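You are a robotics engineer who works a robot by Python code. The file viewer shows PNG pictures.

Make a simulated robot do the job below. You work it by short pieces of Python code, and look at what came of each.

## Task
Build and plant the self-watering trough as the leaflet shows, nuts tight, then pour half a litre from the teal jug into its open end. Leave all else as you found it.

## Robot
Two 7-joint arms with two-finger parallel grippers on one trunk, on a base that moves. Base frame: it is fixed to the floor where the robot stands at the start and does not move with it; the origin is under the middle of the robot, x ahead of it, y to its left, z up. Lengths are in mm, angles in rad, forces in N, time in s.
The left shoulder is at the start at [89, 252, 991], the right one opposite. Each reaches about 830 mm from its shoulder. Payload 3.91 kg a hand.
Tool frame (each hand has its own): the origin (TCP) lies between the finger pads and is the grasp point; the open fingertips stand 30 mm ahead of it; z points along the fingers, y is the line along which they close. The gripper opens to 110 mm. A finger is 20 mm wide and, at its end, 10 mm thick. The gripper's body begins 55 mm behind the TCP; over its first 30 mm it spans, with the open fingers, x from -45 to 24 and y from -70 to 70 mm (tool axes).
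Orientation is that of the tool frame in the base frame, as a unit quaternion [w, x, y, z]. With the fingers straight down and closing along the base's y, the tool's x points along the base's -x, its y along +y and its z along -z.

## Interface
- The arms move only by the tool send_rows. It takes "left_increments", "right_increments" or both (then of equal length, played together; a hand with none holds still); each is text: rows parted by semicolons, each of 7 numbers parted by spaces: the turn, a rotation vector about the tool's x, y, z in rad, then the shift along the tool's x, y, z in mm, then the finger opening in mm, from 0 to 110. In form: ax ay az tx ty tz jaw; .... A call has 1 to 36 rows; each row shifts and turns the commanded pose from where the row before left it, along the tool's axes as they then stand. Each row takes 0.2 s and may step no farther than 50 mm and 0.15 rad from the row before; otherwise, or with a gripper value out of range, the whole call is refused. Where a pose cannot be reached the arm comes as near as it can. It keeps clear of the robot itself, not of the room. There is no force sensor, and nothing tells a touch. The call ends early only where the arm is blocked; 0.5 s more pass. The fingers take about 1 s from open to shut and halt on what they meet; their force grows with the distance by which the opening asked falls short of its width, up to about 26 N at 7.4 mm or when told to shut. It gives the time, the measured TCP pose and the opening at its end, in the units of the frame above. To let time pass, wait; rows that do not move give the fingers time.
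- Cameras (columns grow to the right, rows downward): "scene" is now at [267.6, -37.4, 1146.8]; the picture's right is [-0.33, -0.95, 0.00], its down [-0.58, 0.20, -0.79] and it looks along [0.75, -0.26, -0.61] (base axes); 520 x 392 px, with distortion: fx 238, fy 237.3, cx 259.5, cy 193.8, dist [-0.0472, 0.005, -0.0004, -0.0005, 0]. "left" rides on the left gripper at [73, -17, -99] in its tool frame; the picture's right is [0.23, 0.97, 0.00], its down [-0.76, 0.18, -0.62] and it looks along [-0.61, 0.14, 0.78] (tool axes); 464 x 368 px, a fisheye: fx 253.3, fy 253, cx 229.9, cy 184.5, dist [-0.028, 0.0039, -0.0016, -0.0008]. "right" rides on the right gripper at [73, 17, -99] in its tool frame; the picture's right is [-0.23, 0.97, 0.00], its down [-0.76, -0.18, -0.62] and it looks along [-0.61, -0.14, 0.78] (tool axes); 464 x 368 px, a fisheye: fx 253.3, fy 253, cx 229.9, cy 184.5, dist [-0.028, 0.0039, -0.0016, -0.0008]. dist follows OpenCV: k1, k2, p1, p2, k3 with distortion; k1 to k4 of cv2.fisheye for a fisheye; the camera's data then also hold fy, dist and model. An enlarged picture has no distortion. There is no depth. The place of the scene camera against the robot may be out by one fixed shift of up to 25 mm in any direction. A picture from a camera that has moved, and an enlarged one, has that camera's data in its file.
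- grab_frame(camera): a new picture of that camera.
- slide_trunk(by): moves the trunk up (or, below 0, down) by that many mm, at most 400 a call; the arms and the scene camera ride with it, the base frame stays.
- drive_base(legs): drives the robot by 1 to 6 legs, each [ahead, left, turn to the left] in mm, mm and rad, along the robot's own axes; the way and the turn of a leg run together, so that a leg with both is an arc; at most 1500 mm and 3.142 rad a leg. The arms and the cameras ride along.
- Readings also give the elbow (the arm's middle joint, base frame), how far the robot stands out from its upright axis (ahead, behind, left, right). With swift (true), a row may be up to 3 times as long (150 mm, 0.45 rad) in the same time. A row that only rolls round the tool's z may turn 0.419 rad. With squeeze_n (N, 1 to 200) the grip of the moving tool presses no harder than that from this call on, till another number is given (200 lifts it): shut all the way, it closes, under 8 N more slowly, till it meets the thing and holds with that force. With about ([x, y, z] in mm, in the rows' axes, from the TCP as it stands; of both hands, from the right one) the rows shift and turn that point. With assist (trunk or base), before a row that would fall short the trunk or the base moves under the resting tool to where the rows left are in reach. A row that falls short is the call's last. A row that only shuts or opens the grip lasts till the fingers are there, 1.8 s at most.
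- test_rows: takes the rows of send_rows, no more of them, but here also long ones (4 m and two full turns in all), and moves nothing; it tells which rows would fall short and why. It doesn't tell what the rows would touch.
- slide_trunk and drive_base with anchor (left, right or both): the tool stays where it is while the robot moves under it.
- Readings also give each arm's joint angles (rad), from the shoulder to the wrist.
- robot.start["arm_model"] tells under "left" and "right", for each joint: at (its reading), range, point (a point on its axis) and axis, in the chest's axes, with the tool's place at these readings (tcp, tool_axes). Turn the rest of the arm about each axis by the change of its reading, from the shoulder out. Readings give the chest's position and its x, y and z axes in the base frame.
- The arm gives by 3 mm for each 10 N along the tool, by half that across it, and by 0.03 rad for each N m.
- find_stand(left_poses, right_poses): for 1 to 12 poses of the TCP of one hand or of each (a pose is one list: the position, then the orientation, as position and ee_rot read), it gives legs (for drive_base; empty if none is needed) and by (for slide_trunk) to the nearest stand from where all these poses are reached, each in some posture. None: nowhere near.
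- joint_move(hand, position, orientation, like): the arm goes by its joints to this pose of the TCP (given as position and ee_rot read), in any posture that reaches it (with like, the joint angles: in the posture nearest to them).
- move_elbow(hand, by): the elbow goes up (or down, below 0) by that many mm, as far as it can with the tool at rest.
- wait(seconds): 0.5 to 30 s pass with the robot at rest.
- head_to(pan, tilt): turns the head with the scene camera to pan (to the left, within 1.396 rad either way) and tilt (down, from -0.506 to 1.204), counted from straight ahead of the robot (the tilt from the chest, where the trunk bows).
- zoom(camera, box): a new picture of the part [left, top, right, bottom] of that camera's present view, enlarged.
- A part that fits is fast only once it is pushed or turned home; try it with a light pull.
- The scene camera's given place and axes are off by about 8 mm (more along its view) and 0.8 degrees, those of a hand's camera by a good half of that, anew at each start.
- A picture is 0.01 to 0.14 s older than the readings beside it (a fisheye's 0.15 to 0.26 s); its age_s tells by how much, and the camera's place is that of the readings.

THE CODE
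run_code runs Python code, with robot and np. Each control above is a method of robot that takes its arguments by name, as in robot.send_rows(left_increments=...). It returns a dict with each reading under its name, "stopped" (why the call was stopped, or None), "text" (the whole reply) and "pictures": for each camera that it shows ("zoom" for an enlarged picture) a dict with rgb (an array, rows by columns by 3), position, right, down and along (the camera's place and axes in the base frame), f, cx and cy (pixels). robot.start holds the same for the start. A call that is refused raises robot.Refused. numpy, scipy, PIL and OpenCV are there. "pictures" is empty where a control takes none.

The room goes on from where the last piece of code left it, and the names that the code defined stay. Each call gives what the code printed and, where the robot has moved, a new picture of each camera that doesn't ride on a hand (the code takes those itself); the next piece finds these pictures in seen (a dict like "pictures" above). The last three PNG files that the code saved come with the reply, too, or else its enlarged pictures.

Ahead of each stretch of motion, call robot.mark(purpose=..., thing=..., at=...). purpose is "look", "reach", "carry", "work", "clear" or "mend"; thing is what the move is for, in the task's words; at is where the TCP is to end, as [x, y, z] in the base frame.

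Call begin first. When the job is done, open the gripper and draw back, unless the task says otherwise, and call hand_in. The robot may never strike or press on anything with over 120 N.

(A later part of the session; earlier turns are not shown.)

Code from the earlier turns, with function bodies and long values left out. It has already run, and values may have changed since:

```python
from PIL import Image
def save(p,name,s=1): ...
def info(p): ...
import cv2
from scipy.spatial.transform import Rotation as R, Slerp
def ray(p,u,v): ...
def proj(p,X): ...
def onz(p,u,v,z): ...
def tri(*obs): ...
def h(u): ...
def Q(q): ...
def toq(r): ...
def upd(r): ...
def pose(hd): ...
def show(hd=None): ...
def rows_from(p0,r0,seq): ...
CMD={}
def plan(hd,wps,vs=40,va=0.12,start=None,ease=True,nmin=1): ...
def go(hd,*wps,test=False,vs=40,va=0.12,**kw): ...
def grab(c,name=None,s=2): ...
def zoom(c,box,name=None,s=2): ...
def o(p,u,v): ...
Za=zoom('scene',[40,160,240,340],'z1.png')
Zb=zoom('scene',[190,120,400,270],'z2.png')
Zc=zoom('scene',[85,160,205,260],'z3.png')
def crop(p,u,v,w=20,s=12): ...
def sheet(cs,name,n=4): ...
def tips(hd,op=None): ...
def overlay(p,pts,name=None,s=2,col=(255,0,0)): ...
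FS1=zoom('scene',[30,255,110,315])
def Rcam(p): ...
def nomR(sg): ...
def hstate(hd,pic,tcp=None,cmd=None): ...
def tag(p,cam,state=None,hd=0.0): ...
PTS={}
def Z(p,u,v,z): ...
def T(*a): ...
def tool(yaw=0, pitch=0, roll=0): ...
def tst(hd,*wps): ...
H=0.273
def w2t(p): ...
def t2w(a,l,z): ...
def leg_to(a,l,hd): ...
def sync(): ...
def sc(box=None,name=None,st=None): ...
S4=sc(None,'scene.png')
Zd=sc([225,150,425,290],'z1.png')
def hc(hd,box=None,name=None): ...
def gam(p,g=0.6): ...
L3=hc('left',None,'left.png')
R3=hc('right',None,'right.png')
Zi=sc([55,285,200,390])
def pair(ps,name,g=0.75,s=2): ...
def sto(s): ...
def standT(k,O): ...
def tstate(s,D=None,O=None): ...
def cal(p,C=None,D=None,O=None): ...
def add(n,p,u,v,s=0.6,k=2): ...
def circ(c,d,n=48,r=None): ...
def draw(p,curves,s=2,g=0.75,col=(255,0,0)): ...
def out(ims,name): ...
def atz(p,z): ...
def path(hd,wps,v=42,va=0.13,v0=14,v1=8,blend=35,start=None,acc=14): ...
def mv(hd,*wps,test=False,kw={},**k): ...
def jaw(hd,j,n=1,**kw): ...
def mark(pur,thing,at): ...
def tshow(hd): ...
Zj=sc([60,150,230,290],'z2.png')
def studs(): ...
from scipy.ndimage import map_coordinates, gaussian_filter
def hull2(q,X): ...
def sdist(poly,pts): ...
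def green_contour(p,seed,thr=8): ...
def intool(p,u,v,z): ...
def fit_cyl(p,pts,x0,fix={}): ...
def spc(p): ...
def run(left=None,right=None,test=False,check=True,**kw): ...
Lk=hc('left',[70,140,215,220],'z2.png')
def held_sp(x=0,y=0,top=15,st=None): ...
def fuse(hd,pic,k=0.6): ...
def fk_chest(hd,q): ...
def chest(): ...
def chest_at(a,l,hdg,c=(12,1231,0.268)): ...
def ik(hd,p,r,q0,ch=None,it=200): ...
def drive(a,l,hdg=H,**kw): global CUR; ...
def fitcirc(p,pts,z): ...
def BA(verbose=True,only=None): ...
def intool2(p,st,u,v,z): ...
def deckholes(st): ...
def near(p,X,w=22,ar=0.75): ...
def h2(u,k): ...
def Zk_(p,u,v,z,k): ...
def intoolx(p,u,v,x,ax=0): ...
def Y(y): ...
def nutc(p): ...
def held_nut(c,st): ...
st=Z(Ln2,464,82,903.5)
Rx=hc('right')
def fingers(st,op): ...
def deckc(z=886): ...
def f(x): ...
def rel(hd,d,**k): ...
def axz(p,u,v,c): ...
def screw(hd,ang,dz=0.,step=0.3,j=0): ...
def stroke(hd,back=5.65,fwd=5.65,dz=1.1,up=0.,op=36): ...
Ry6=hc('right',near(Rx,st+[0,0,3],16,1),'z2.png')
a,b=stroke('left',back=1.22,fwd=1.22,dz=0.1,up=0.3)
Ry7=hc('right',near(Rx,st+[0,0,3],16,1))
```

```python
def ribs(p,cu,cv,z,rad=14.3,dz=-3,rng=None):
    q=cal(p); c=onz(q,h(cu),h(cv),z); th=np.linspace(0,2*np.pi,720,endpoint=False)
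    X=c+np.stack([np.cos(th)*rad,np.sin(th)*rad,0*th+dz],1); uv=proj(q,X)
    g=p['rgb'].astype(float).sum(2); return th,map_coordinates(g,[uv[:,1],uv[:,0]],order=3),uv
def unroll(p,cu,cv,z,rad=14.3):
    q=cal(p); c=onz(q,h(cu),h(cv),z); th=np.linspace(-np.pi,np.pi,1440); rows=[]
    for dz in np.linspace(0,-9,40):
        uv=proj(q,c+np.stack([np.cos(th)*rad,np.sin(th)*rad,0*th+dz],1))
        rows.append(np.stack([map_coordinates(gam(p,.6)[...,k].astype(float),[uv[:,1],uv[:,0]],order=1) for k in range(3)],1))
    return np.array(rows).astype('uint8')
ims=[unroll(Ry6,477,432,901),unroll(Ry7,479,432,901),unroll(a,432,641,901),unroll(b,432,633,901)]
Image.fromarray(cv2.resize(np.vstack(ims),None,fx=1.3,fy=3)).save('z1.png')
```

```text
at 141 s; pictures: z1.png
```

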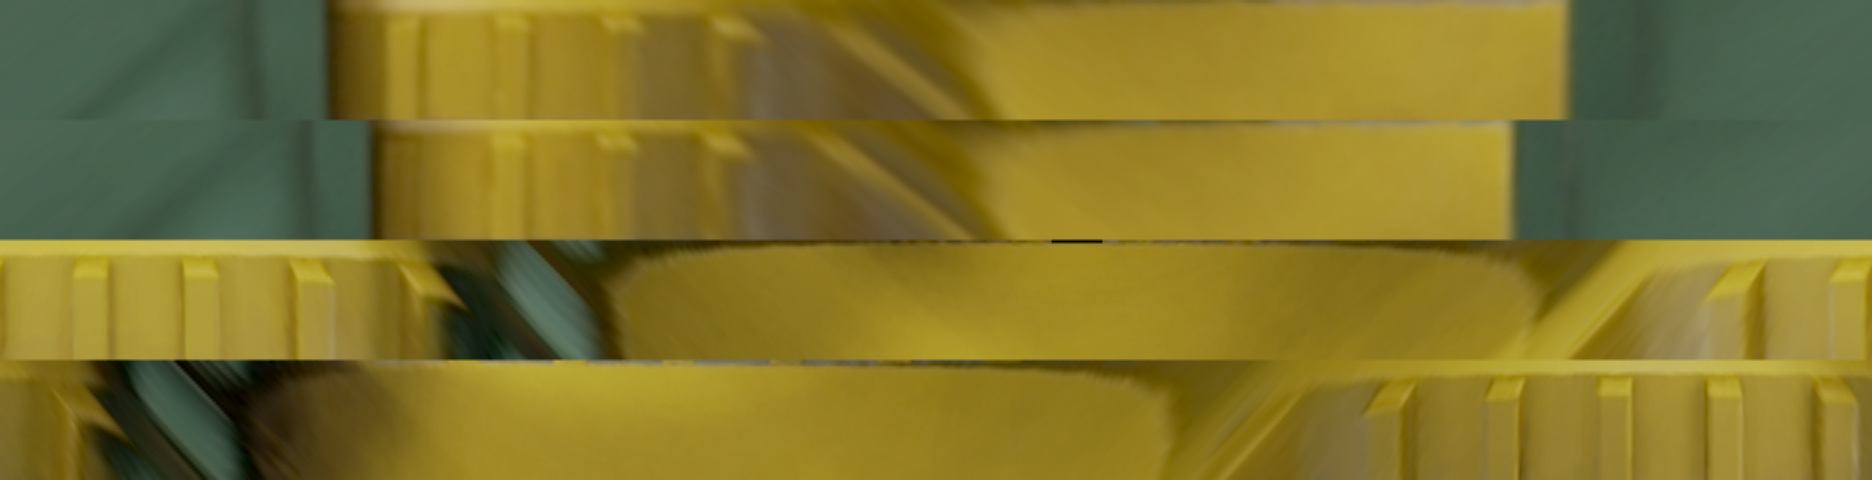

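```python
def yaw_of(hd):
    x=CMD[hd][1].apply([1,0,0]); return np.arctan2(-x[1],-x[0])-H
def settle(): upd(robot.wait(seconds=0.5))
print(yaw_of('left'))
p,r,_=CMD['left']; y0=yaw_of('left')
mark('clear','nut',atz(p,985))
n1=atz(PTS['nut1'],851)
seq=[(p,r,37)]+path('left',[(atz(p,985),Y(y0+0.25),40),(t2w(140,-500,990),Y(y0+1.6),46),(atz(n1,985),Y(y0+2.9),48),(atz(n1,915),Y(y0+3.3),48)],start=(p,r,37),va=0.145,blend=35)
run(left=seq[:4]); mark('reach','nut',n1); run(left=seq[4:]); settle()
tshow('left')
Lu=hc('left',[150,70,310,230])
out([draw(Lu,nutc(PTS['nut1']))],'z1.png')
```

```text
-1.2499999999999996
left at t [ 173.7 -786.   984.5] err [ 1.4  0.9 -0.2] [-0.006 -0.004  0.001] open 40.0
left at t [  60.2 -198.2  913.5] err [ 1.4  2.3 -1.5] [-0.001 -0.002  0.002] open 47.9
left t [  60.145 -198.362  913.9  ] q [1.977, 1.794, -2.051, 2.018, -1.756, 1.262, -0.831] elbow [-227.624 -150.19  1202.4  ] [2.094, -3.84]
at 148 s; pictures: scene, z1.png
```

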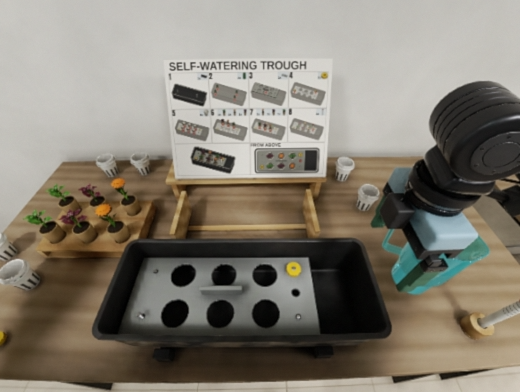

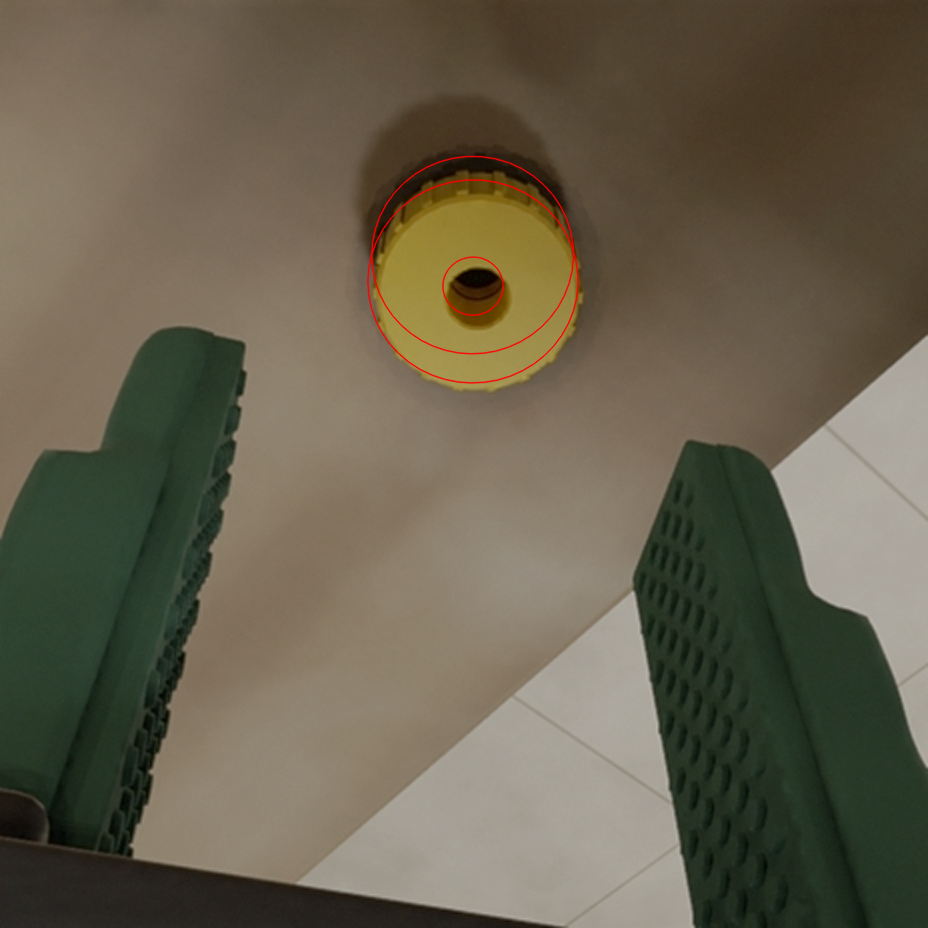

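```python
fuse('left',Lu)
g=atz(Z(Lu,478,298,834.5),851); print(w2t(g)); y1=2.05
run(left=path('left',[(g,Y(y1),44)],v=30,v1=6)+[(g,Y(y1),0)])
mark('carry','nut',atz(PTS['stNL'],925))
mv('left',(atz(g,975),Y(y1+0.6)),(t2w(95,-400,985),Y(y1+1.8)),(atz(PTS['stNL'],985),Y(4.5)),blend=30,va=0.145); settle()
tshow('left')
Ln2=hc('left',[175,95,285,205]); Ln5=hc('left',[200,115,260,175])
out([draw(Ln5,held_nut([0,0,16.5],Ln5['state'])),draw(Ln2,held_nut([0,0,16.5],Ln2['state'])+studs())],'z1.png')
```

```text
[  57.056 -199.824  851.   ]
left at t [  56.6 -200.9  850.3] err [-0.1 -1.2 -0.7] [ 0.002 -0.001  0.002] open 27.8
left at t [  85.6 -518.6  984.5] err [ 1.6 -3.4 -0.5] [-0.003 -0.003  0.004] open 27.8
left t [  85.728 -518.309  984.5  ] q [1.913, 0.986, -1.859, 2.438, -1.721, 1.389, 2.819] elbow [  23.737 -220.465 1233.   ] [5.76, -0.175]
at 154 s; pictures: scene, z1.png
```

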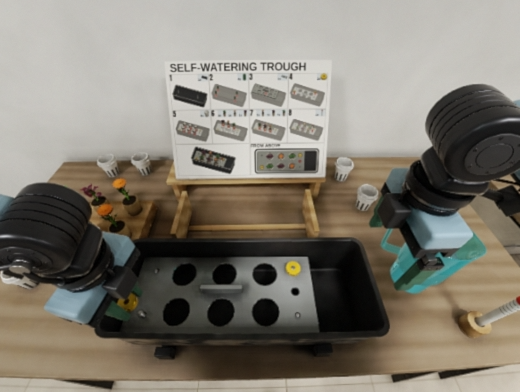

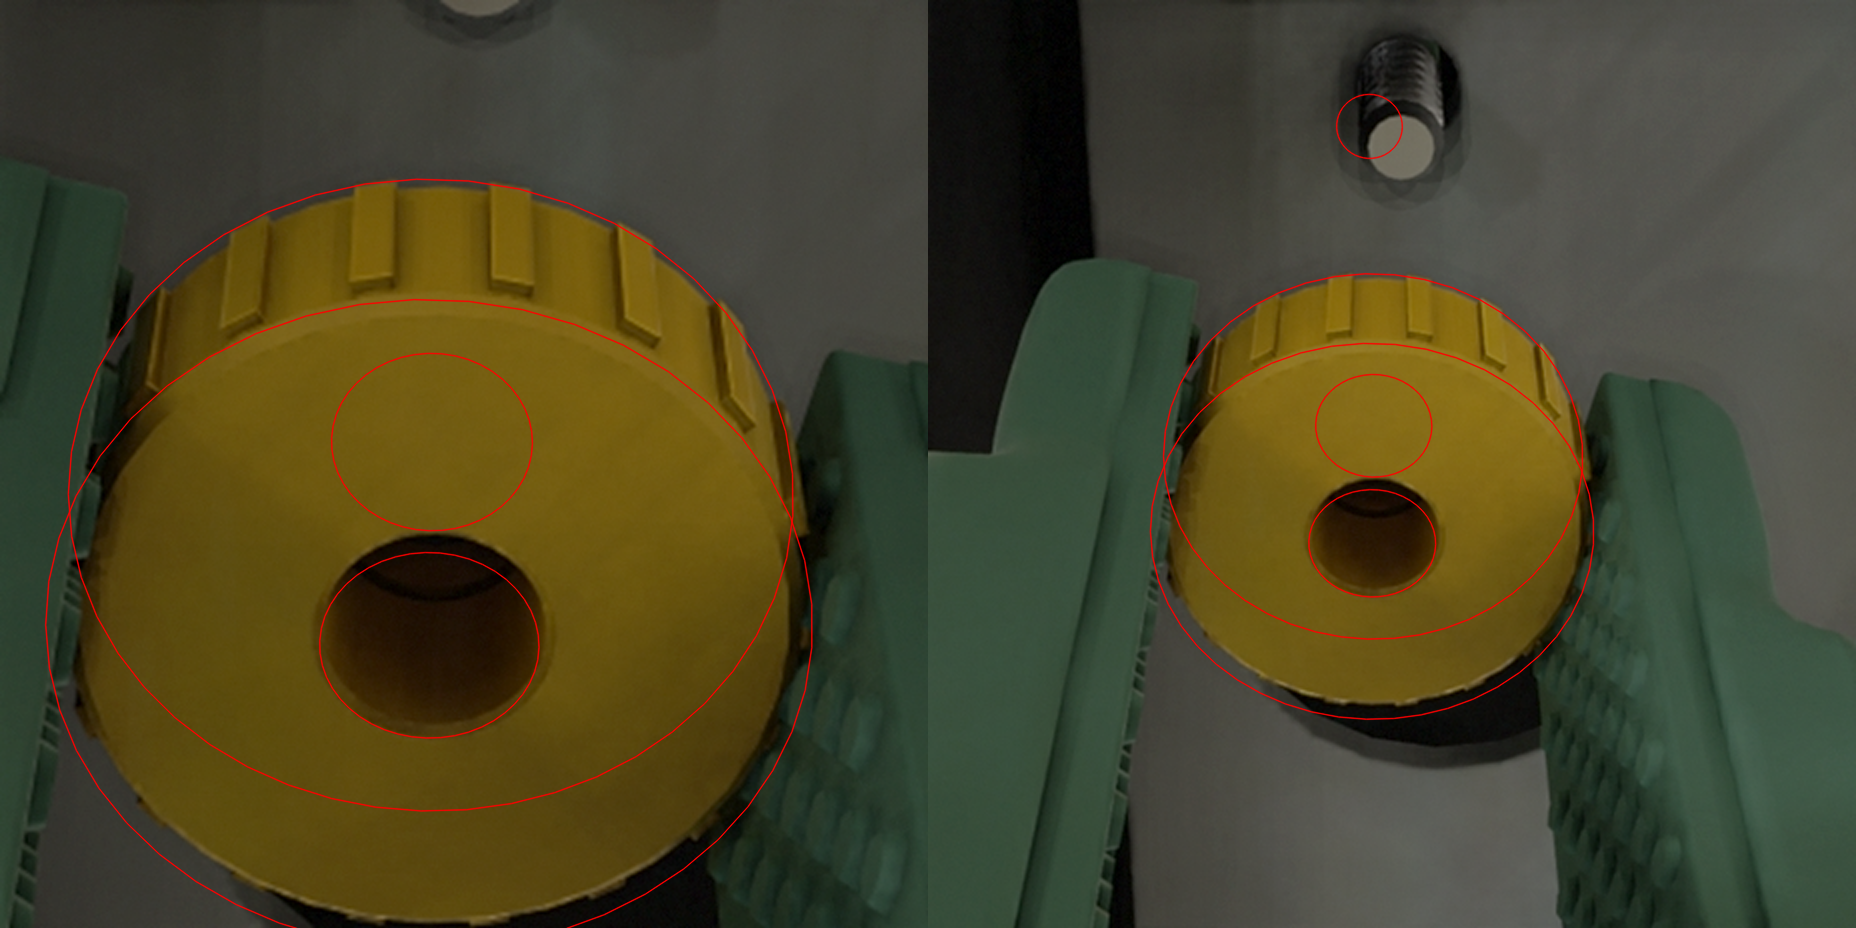

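```python
nc=intool(Ln5,432,636,16.3); st=Z(Ln2,473,147,905.3); print(nc,w2t(st))
Sx=sc(); Zv=sc(near(Sx,st+[0,0,25],26)); Zu=sc([120,245,335,345])
cs=held_nut(nc,Ln5['state'])[:2]+[circ(st,6)]
out([draw(Zv,cs+studs())],'z1.png'); out([draw(Zu,studs()+deckc())],'z2.png')
```

```text
[ 0.633 -0.02  16.3  ] [  87.926 -516.056  905.3  ]
at 154 s; pictures: z1.png, z2.png
```

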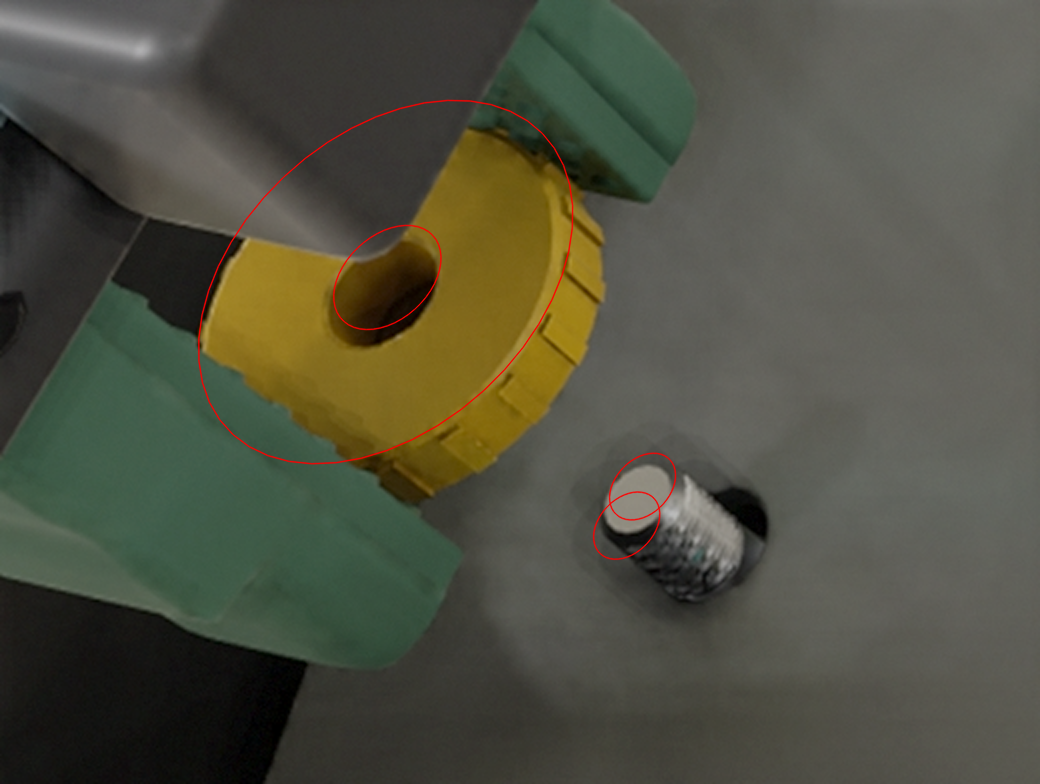

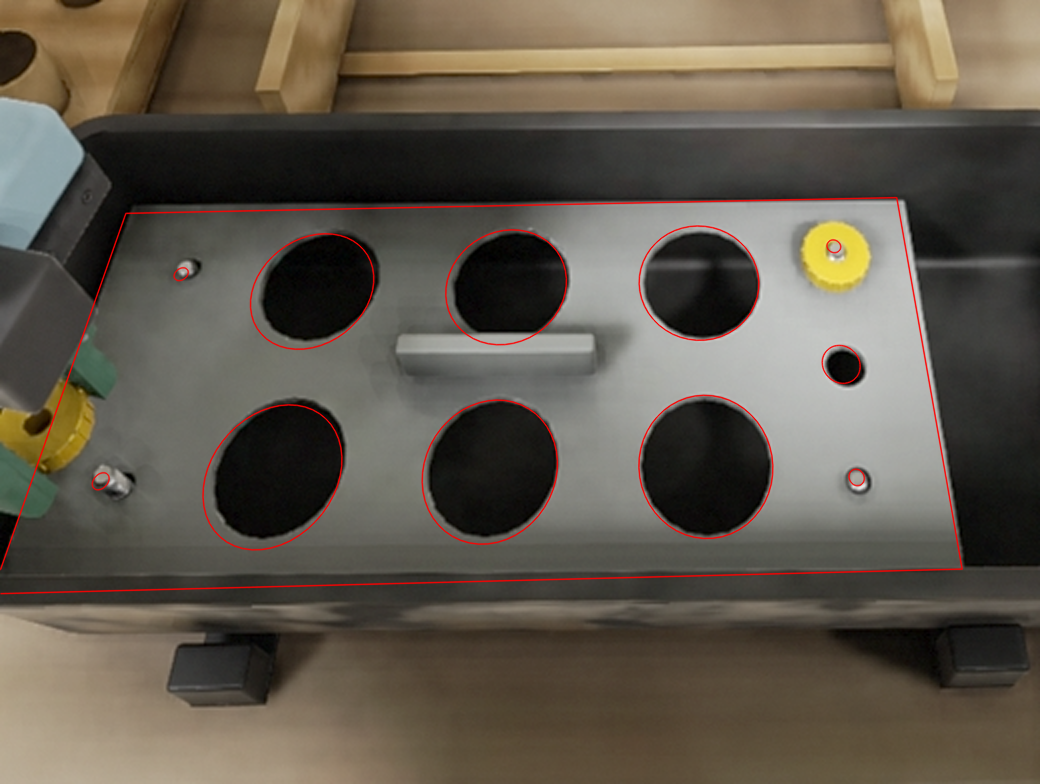

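```python
fuse('left',Ln2)
c0=st-Y(4.5).apply([nc[0],nc[1],0])
mark('work','nut',atz(c0,920))
mv('left',(atz(c0,946),Y(4.5)),(atz(c0,929),),v=14,v1=3,acc=2.5); settle()
Ln7=hc('left',[200,115,260,175]); Zv=sc(near(Sx,st+[0,0,5],22))
out([draw(Ln7,[]),draw(Zv,held_nut(nc,Ln7['state'])[:2]+[circ(st,6)])],'z1.png')
```

```text
left at t [  87.9 -515.6  928.6] err [-0.2  1.1 -0.4] [-0.003  0.003 -0.   ] open 27.8
at 157 s; pictures: scene, z1.png
```

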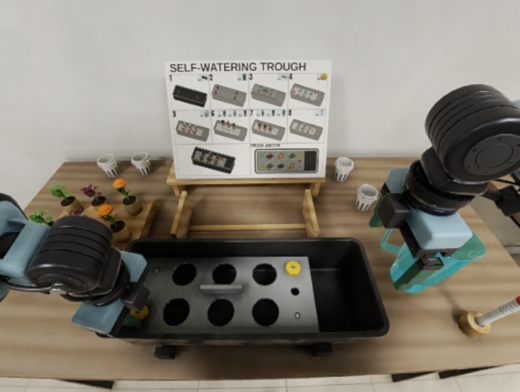

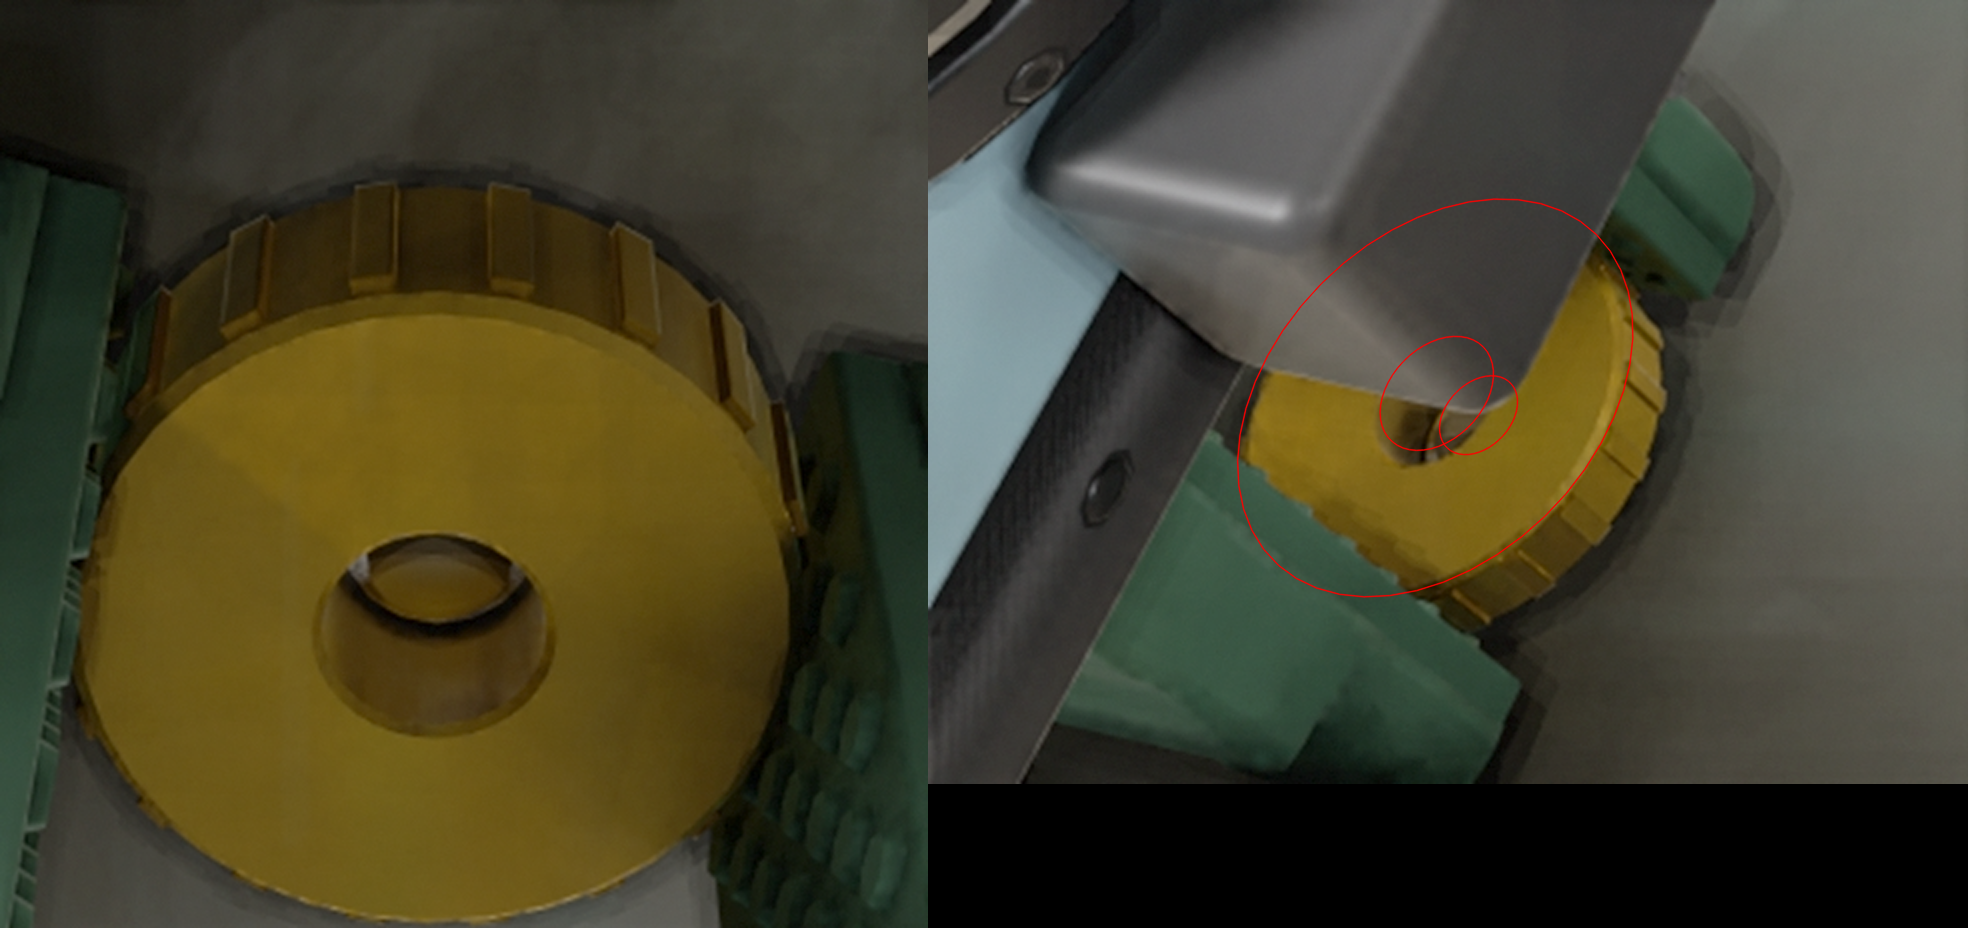

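```python
seq=path('left',[(CMD['left'][0]-[0,0,6.3],)],v=3,v0=3,v1=2)
run(left=seq); a=hc('left',[200,115,260,175])
run(left=screw('left',5.65,1.3,0.33)); b=hc('left',[200,115,260,175]); tshow('left')
pair([a,b],'z1.png',0.6)
```

```text
left at t [  86.7 -516.4  924.1] err [-1.2 -0.   1.4] [-0.     0.003 -0.002] open 27.8
left at t [  86.9 -514.9  921.8] err [-1.4  1.5  0.4] [-0.002  0.001 -0.002] open 27.8
left t [  86.891 -514.896  921.8  ] q [2.028, 0.871, -2.232, 2.367, -1.869, 1.127, -2.765] elbow [  46.925 -244.092 1254.1  ] [0.349, -5.934]
z1.png offsets [   0  928 1856]
at 161 s; pictures: scene, z1.png
```

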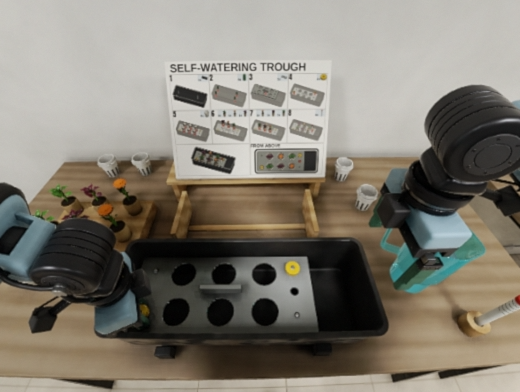

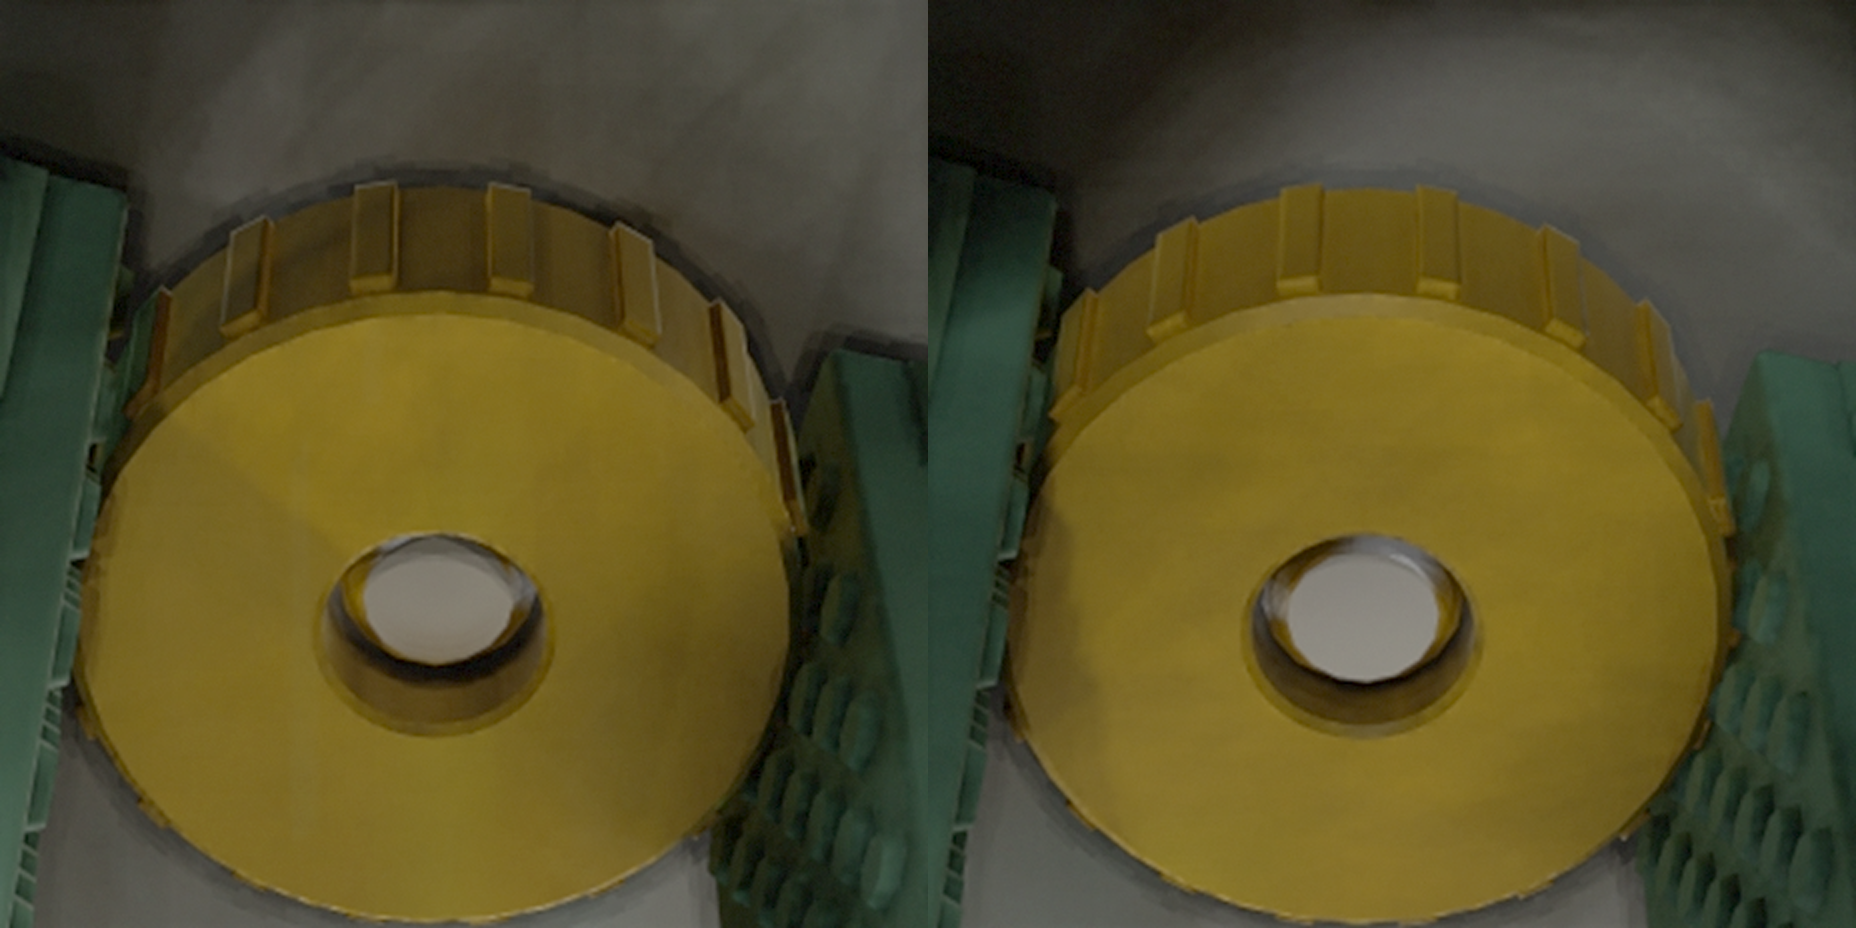

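```python
ims=[]
for i in range(3):
    a,b=stroke('left',up=1.1 if i else 0.5,dz=1.1); ims.append(b)
pair(ims,'z1.png',0.6,s=1.4)
```

```text
left at t [  87.7 -514.   921. ] err [-0.9  2.6 -0.9] [ 0.001  0.004 -0.004] open 27.8
left at t [  87.  -513.6  917.9] err [-1.6  2.8 -2.9] [-0.002  0.001  0.001] open 27.8
left at t [  87.7 -513.4  920.7] err [-1.   3.2 -1.2] [-0.     0.003 -0.007] open 27.6
left at t [  87.4 -514.4  919.3] err [-1.   2.1 -1.5] [-0.     0.    -0.002] open 27.6
left at t [  87.6 -514.2  921.4] err [-0.9  2.4 -0.5] [-0.     0.008 -0.006] open 27.5
left at t [  87.3 -514.5  918.5] err [-1.1  2.  -2.3] [-0.     0.004 -0.002] open 27.6
z1.png offsets [   0  650 1300 1950]
at 184 s; pictures: scene, z1.png
```

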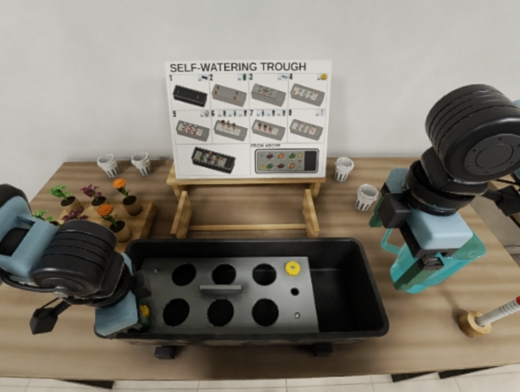

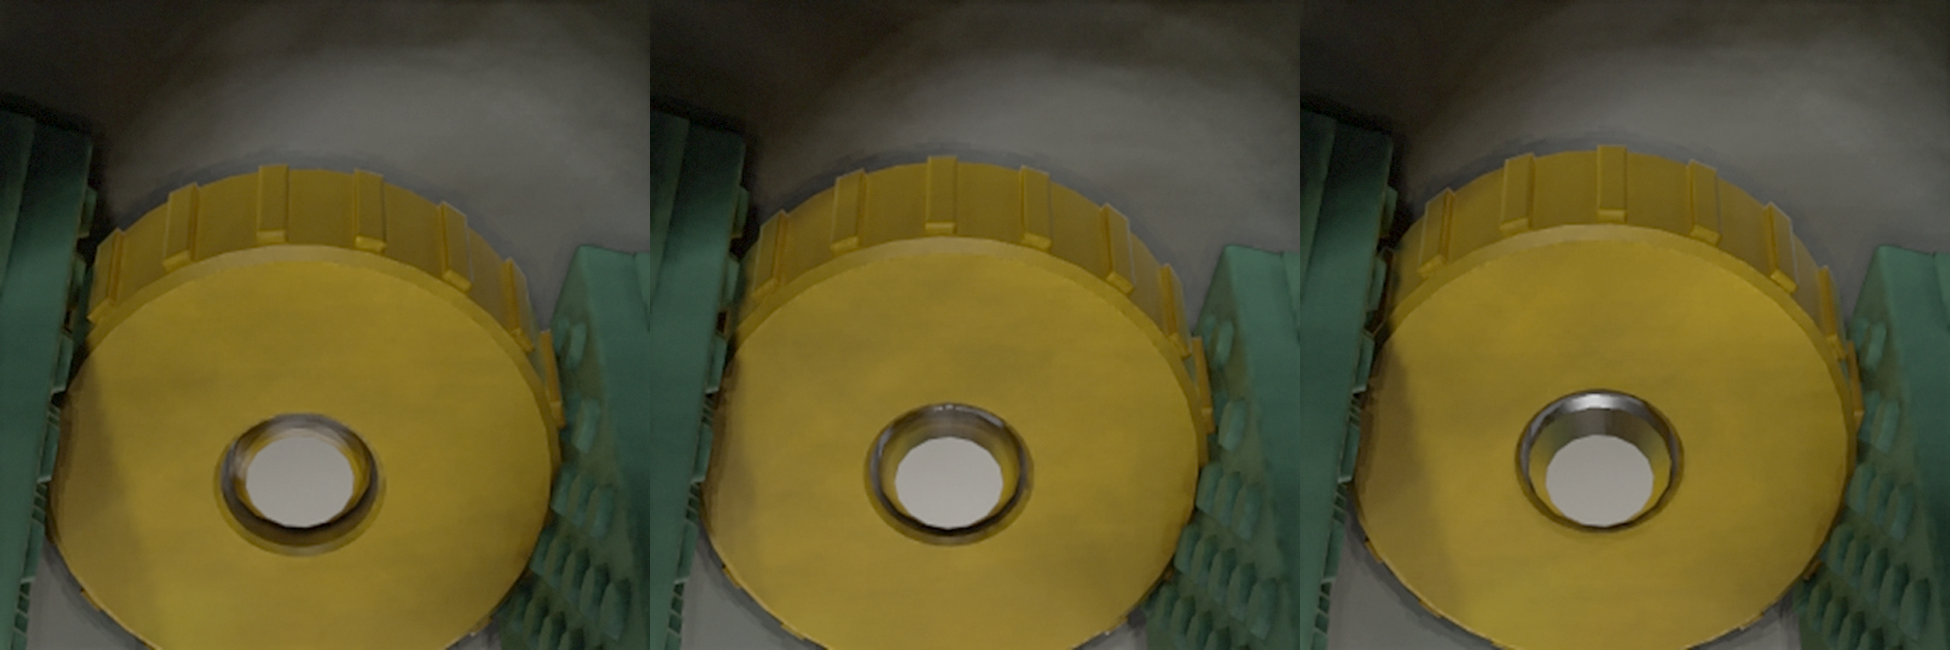

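```python
a,b=stroke('left',back=5.7,fwd=4.9,up=1.4,dz=0.9); settle(); b=hc('left',[200,115,260,175])
run(left=screw('left',0.87,0.0,0.22)); settle(); c=hc('left',[200,115,260,175])
pair([a,b,c],'z1.png',0.6,s=1.4)
```

```text
left at t [  87.1 -514.1  919.5] err [-1.4  2.3 -2.7] [ 0.003  0.006 -0.005] open 27.8
left at t [  87.5 -513.7  919.1] err [-1.1  2.8 -2.2] [-0.002  0.004 -0.011] open 28.0
left at t [  87.2 -514.2  919. ] err [-1.3  2.3 -2.3] [ 0.     0.004 -0.021] open 27.7
z1.png offsets [   0  650 1300 1950]
at 193 s; pictures: scene, z1.png
```

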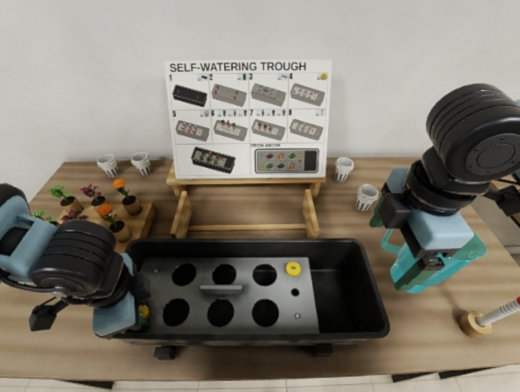

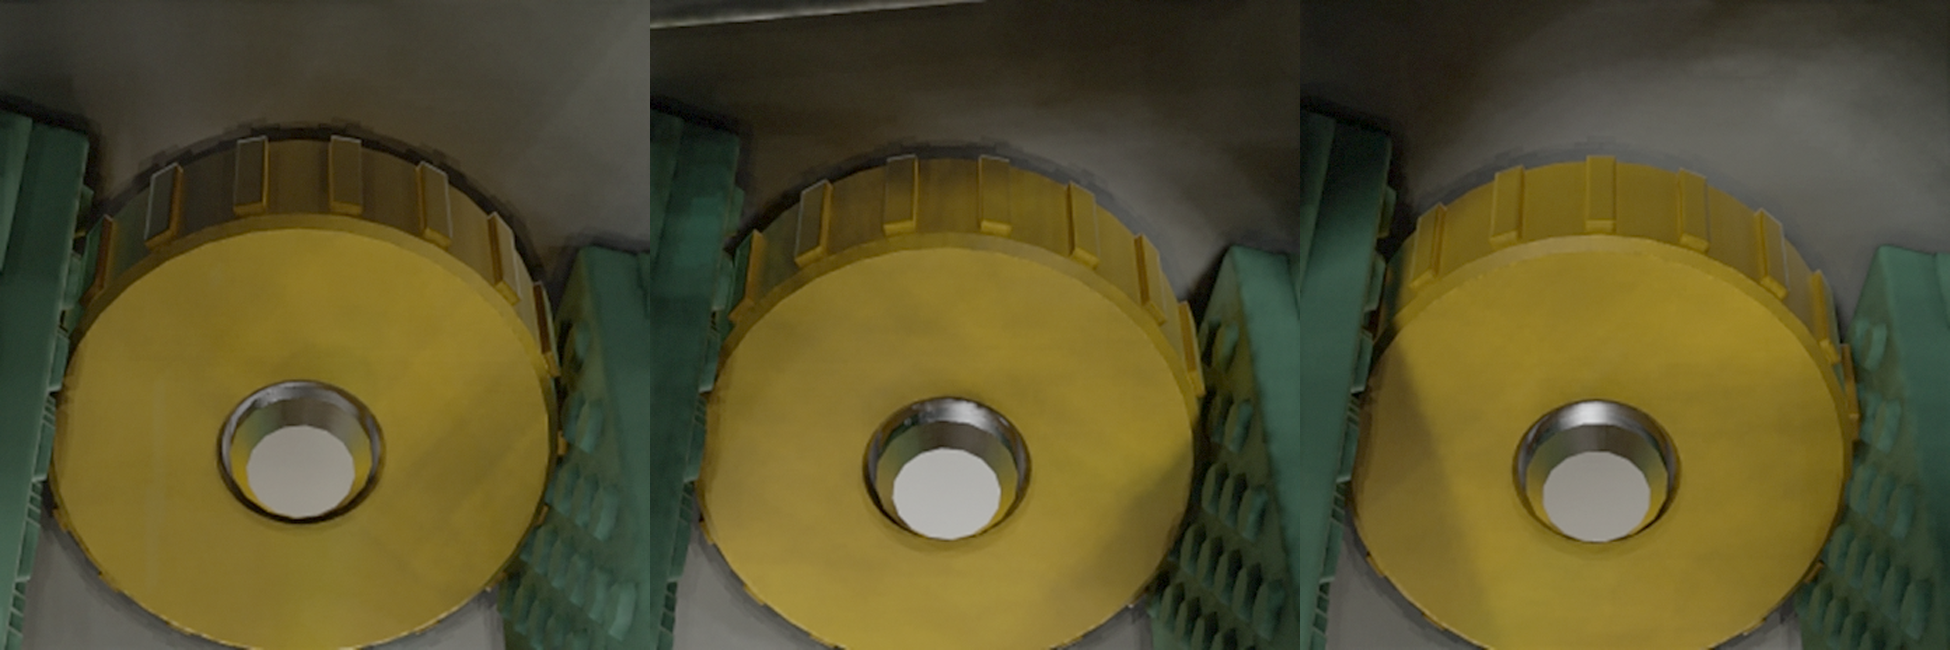

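```python
Zy=sc([330,150,385,215]); Rz=hc('right')
out([draw(Lk,[],g=.6),draw(Zy,[],g=.7)],'z1.png')
pair([FS1,Za],'z2.png',0.7,s=1.8)
save(Rz,'z3.png',2)
```

```text
z2.png offsets [   0  936 1872]
at 193 s; pictures: z1.png, z2.png, z3.png
```

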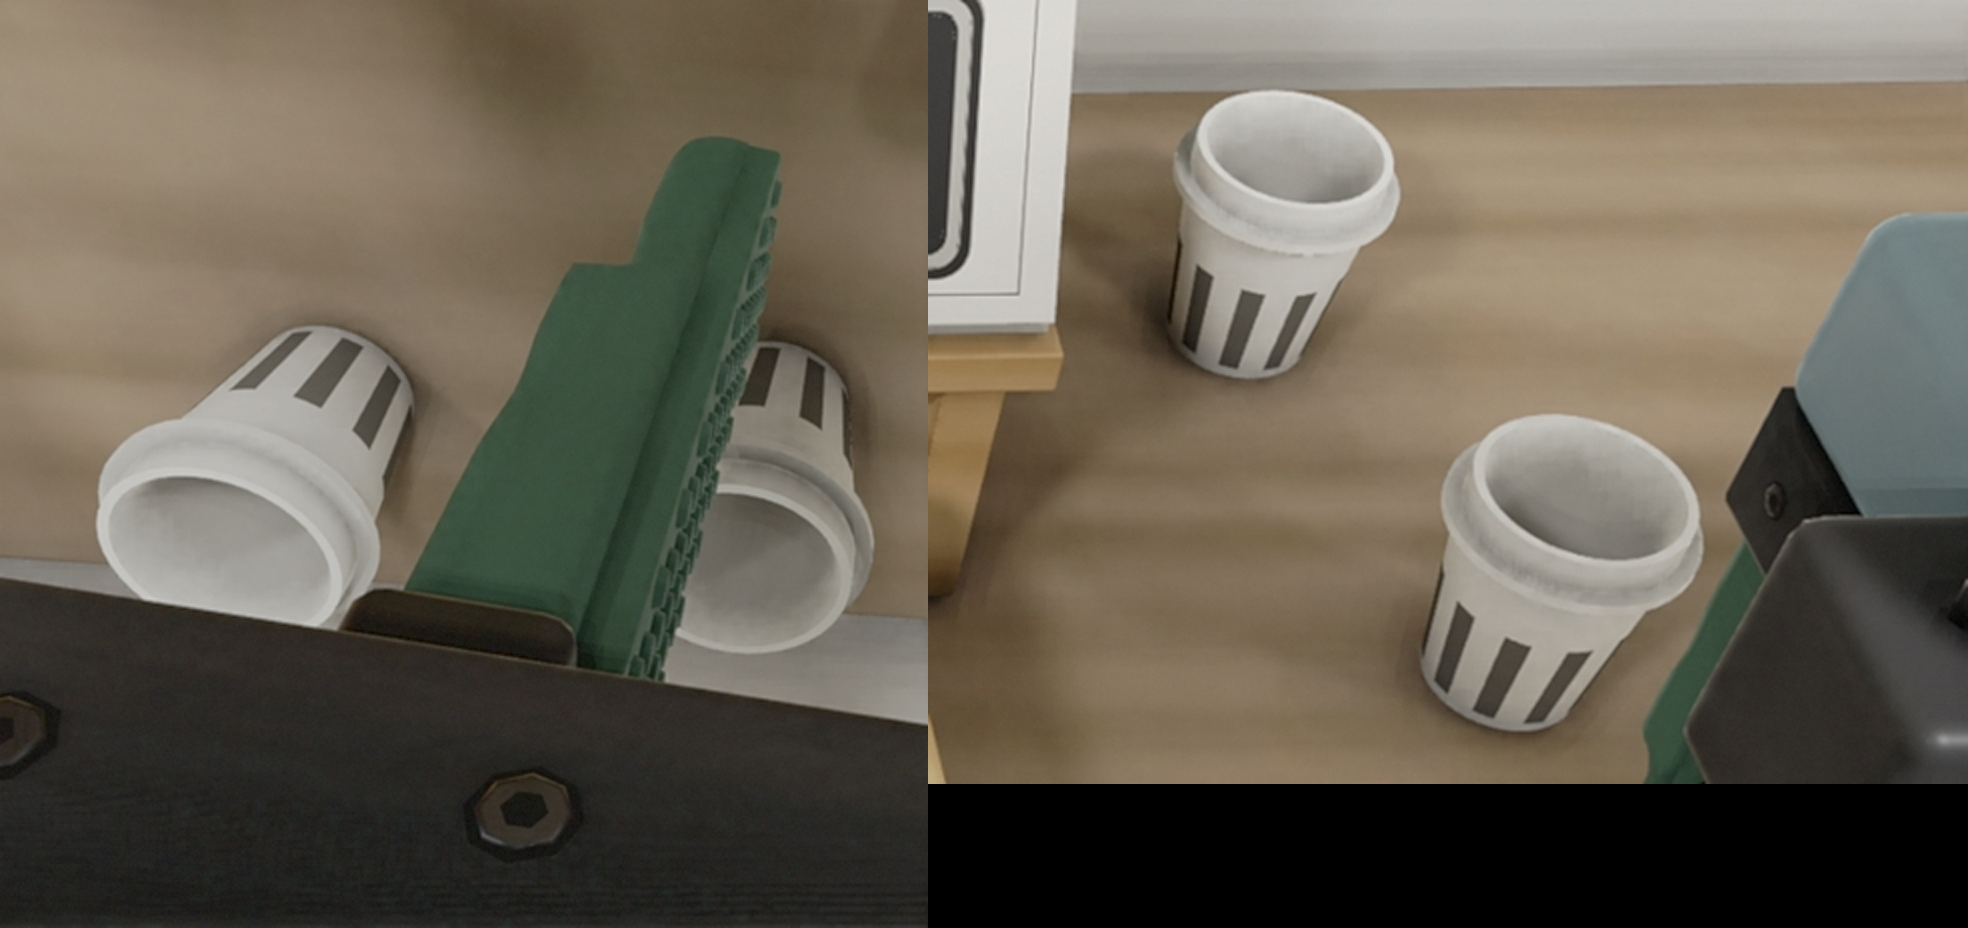

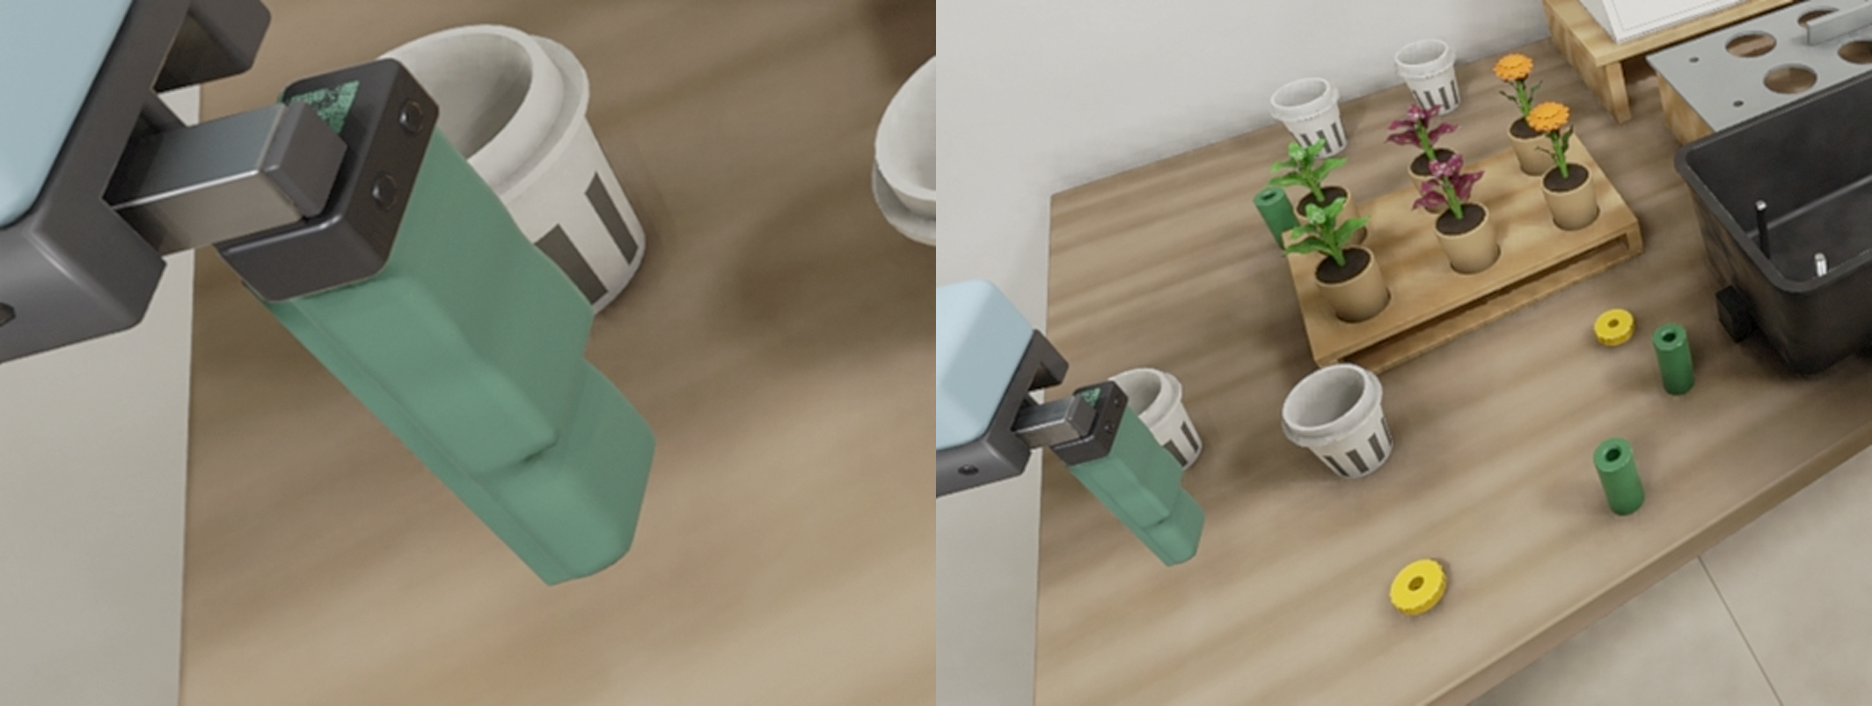

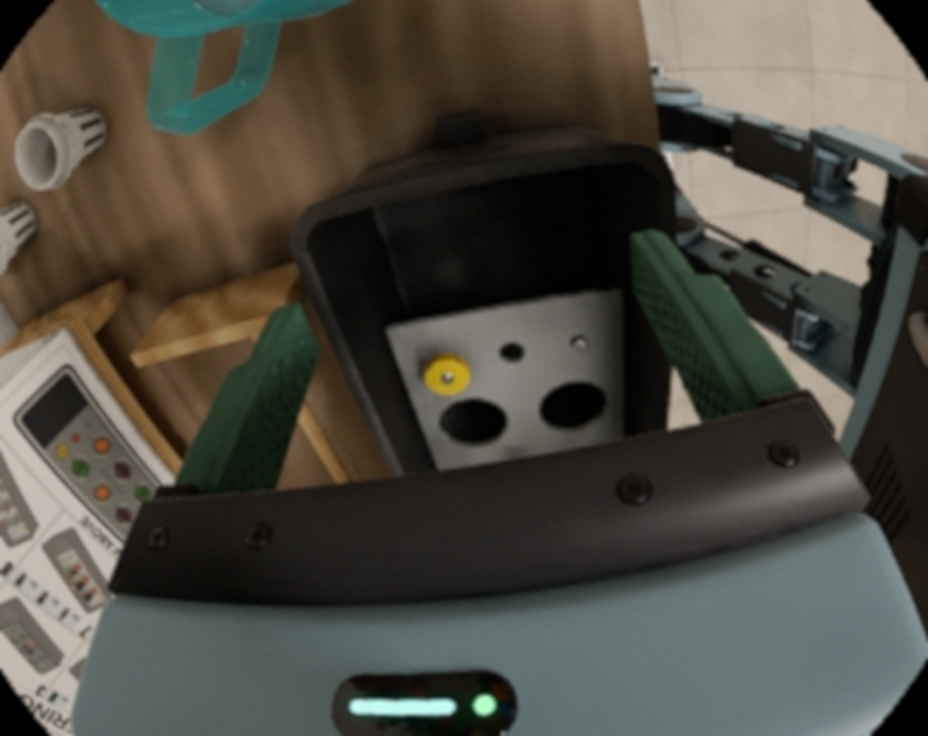

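```python
Rz1=hc('right',[0,45,65,135])
POT={}
for n,obs in {'5':[(Zy,1585-928,495),(Zb,560,131),(R3,464,382)],'6':[(Zy,1293-928,149),(Zd,925,139)],'C':[(Zj,594,90),(Zc,248,187),(Lk,750,568)],'D':[(Zj,789,83),(Zc,491,104),(Lk,219,552)],'A':[(Za,438,445),(L3,727,136),(S4,163,575)],'B':[(L3,792,281),(S4,104,514)]}.items():
    x,e=T(*obs); POT[n]=x; print(n,w2t(x),e)
def potc(c,zt=885,r=None):
    r=r or R.identity(); c=np.array(c,float); f=lambda dz,d: circ(c+r.apply([0,0,dz]),d,r=r)
    return [f(0,53),f(0,47),f(-9,53),f(-12,61),f(-65,38)]
cs=sum([potc(atz(v,885)) for v in POT.values()],[])
out([draw(Lk,cs,g=.7),draw(Zy,cs,g=.7)],'z1.png'); out([draw(Rz1,cs),draw(Zi,cs)],'z2.png')
```

```text
5 [  406.252 -1052.19    887.771] [0.9, 1.4, 0.5]
6 [  539.103 -1019.933   885.04 ] [0.5, 0.5]
C [ 578.011 -234.57   885.067] [1.2, 1.9, 1.7]
D [ 579.246 -348.575  888.688] [0.6, 0.5, 0.6]
A [ 182.913 -189.601  884.025] [2.2, 0.9, 2.1]
B [258.02  -78.807 880.12 ] [0.2, 0.2]
at 193 s; pictures: z1.png, z2.png
```

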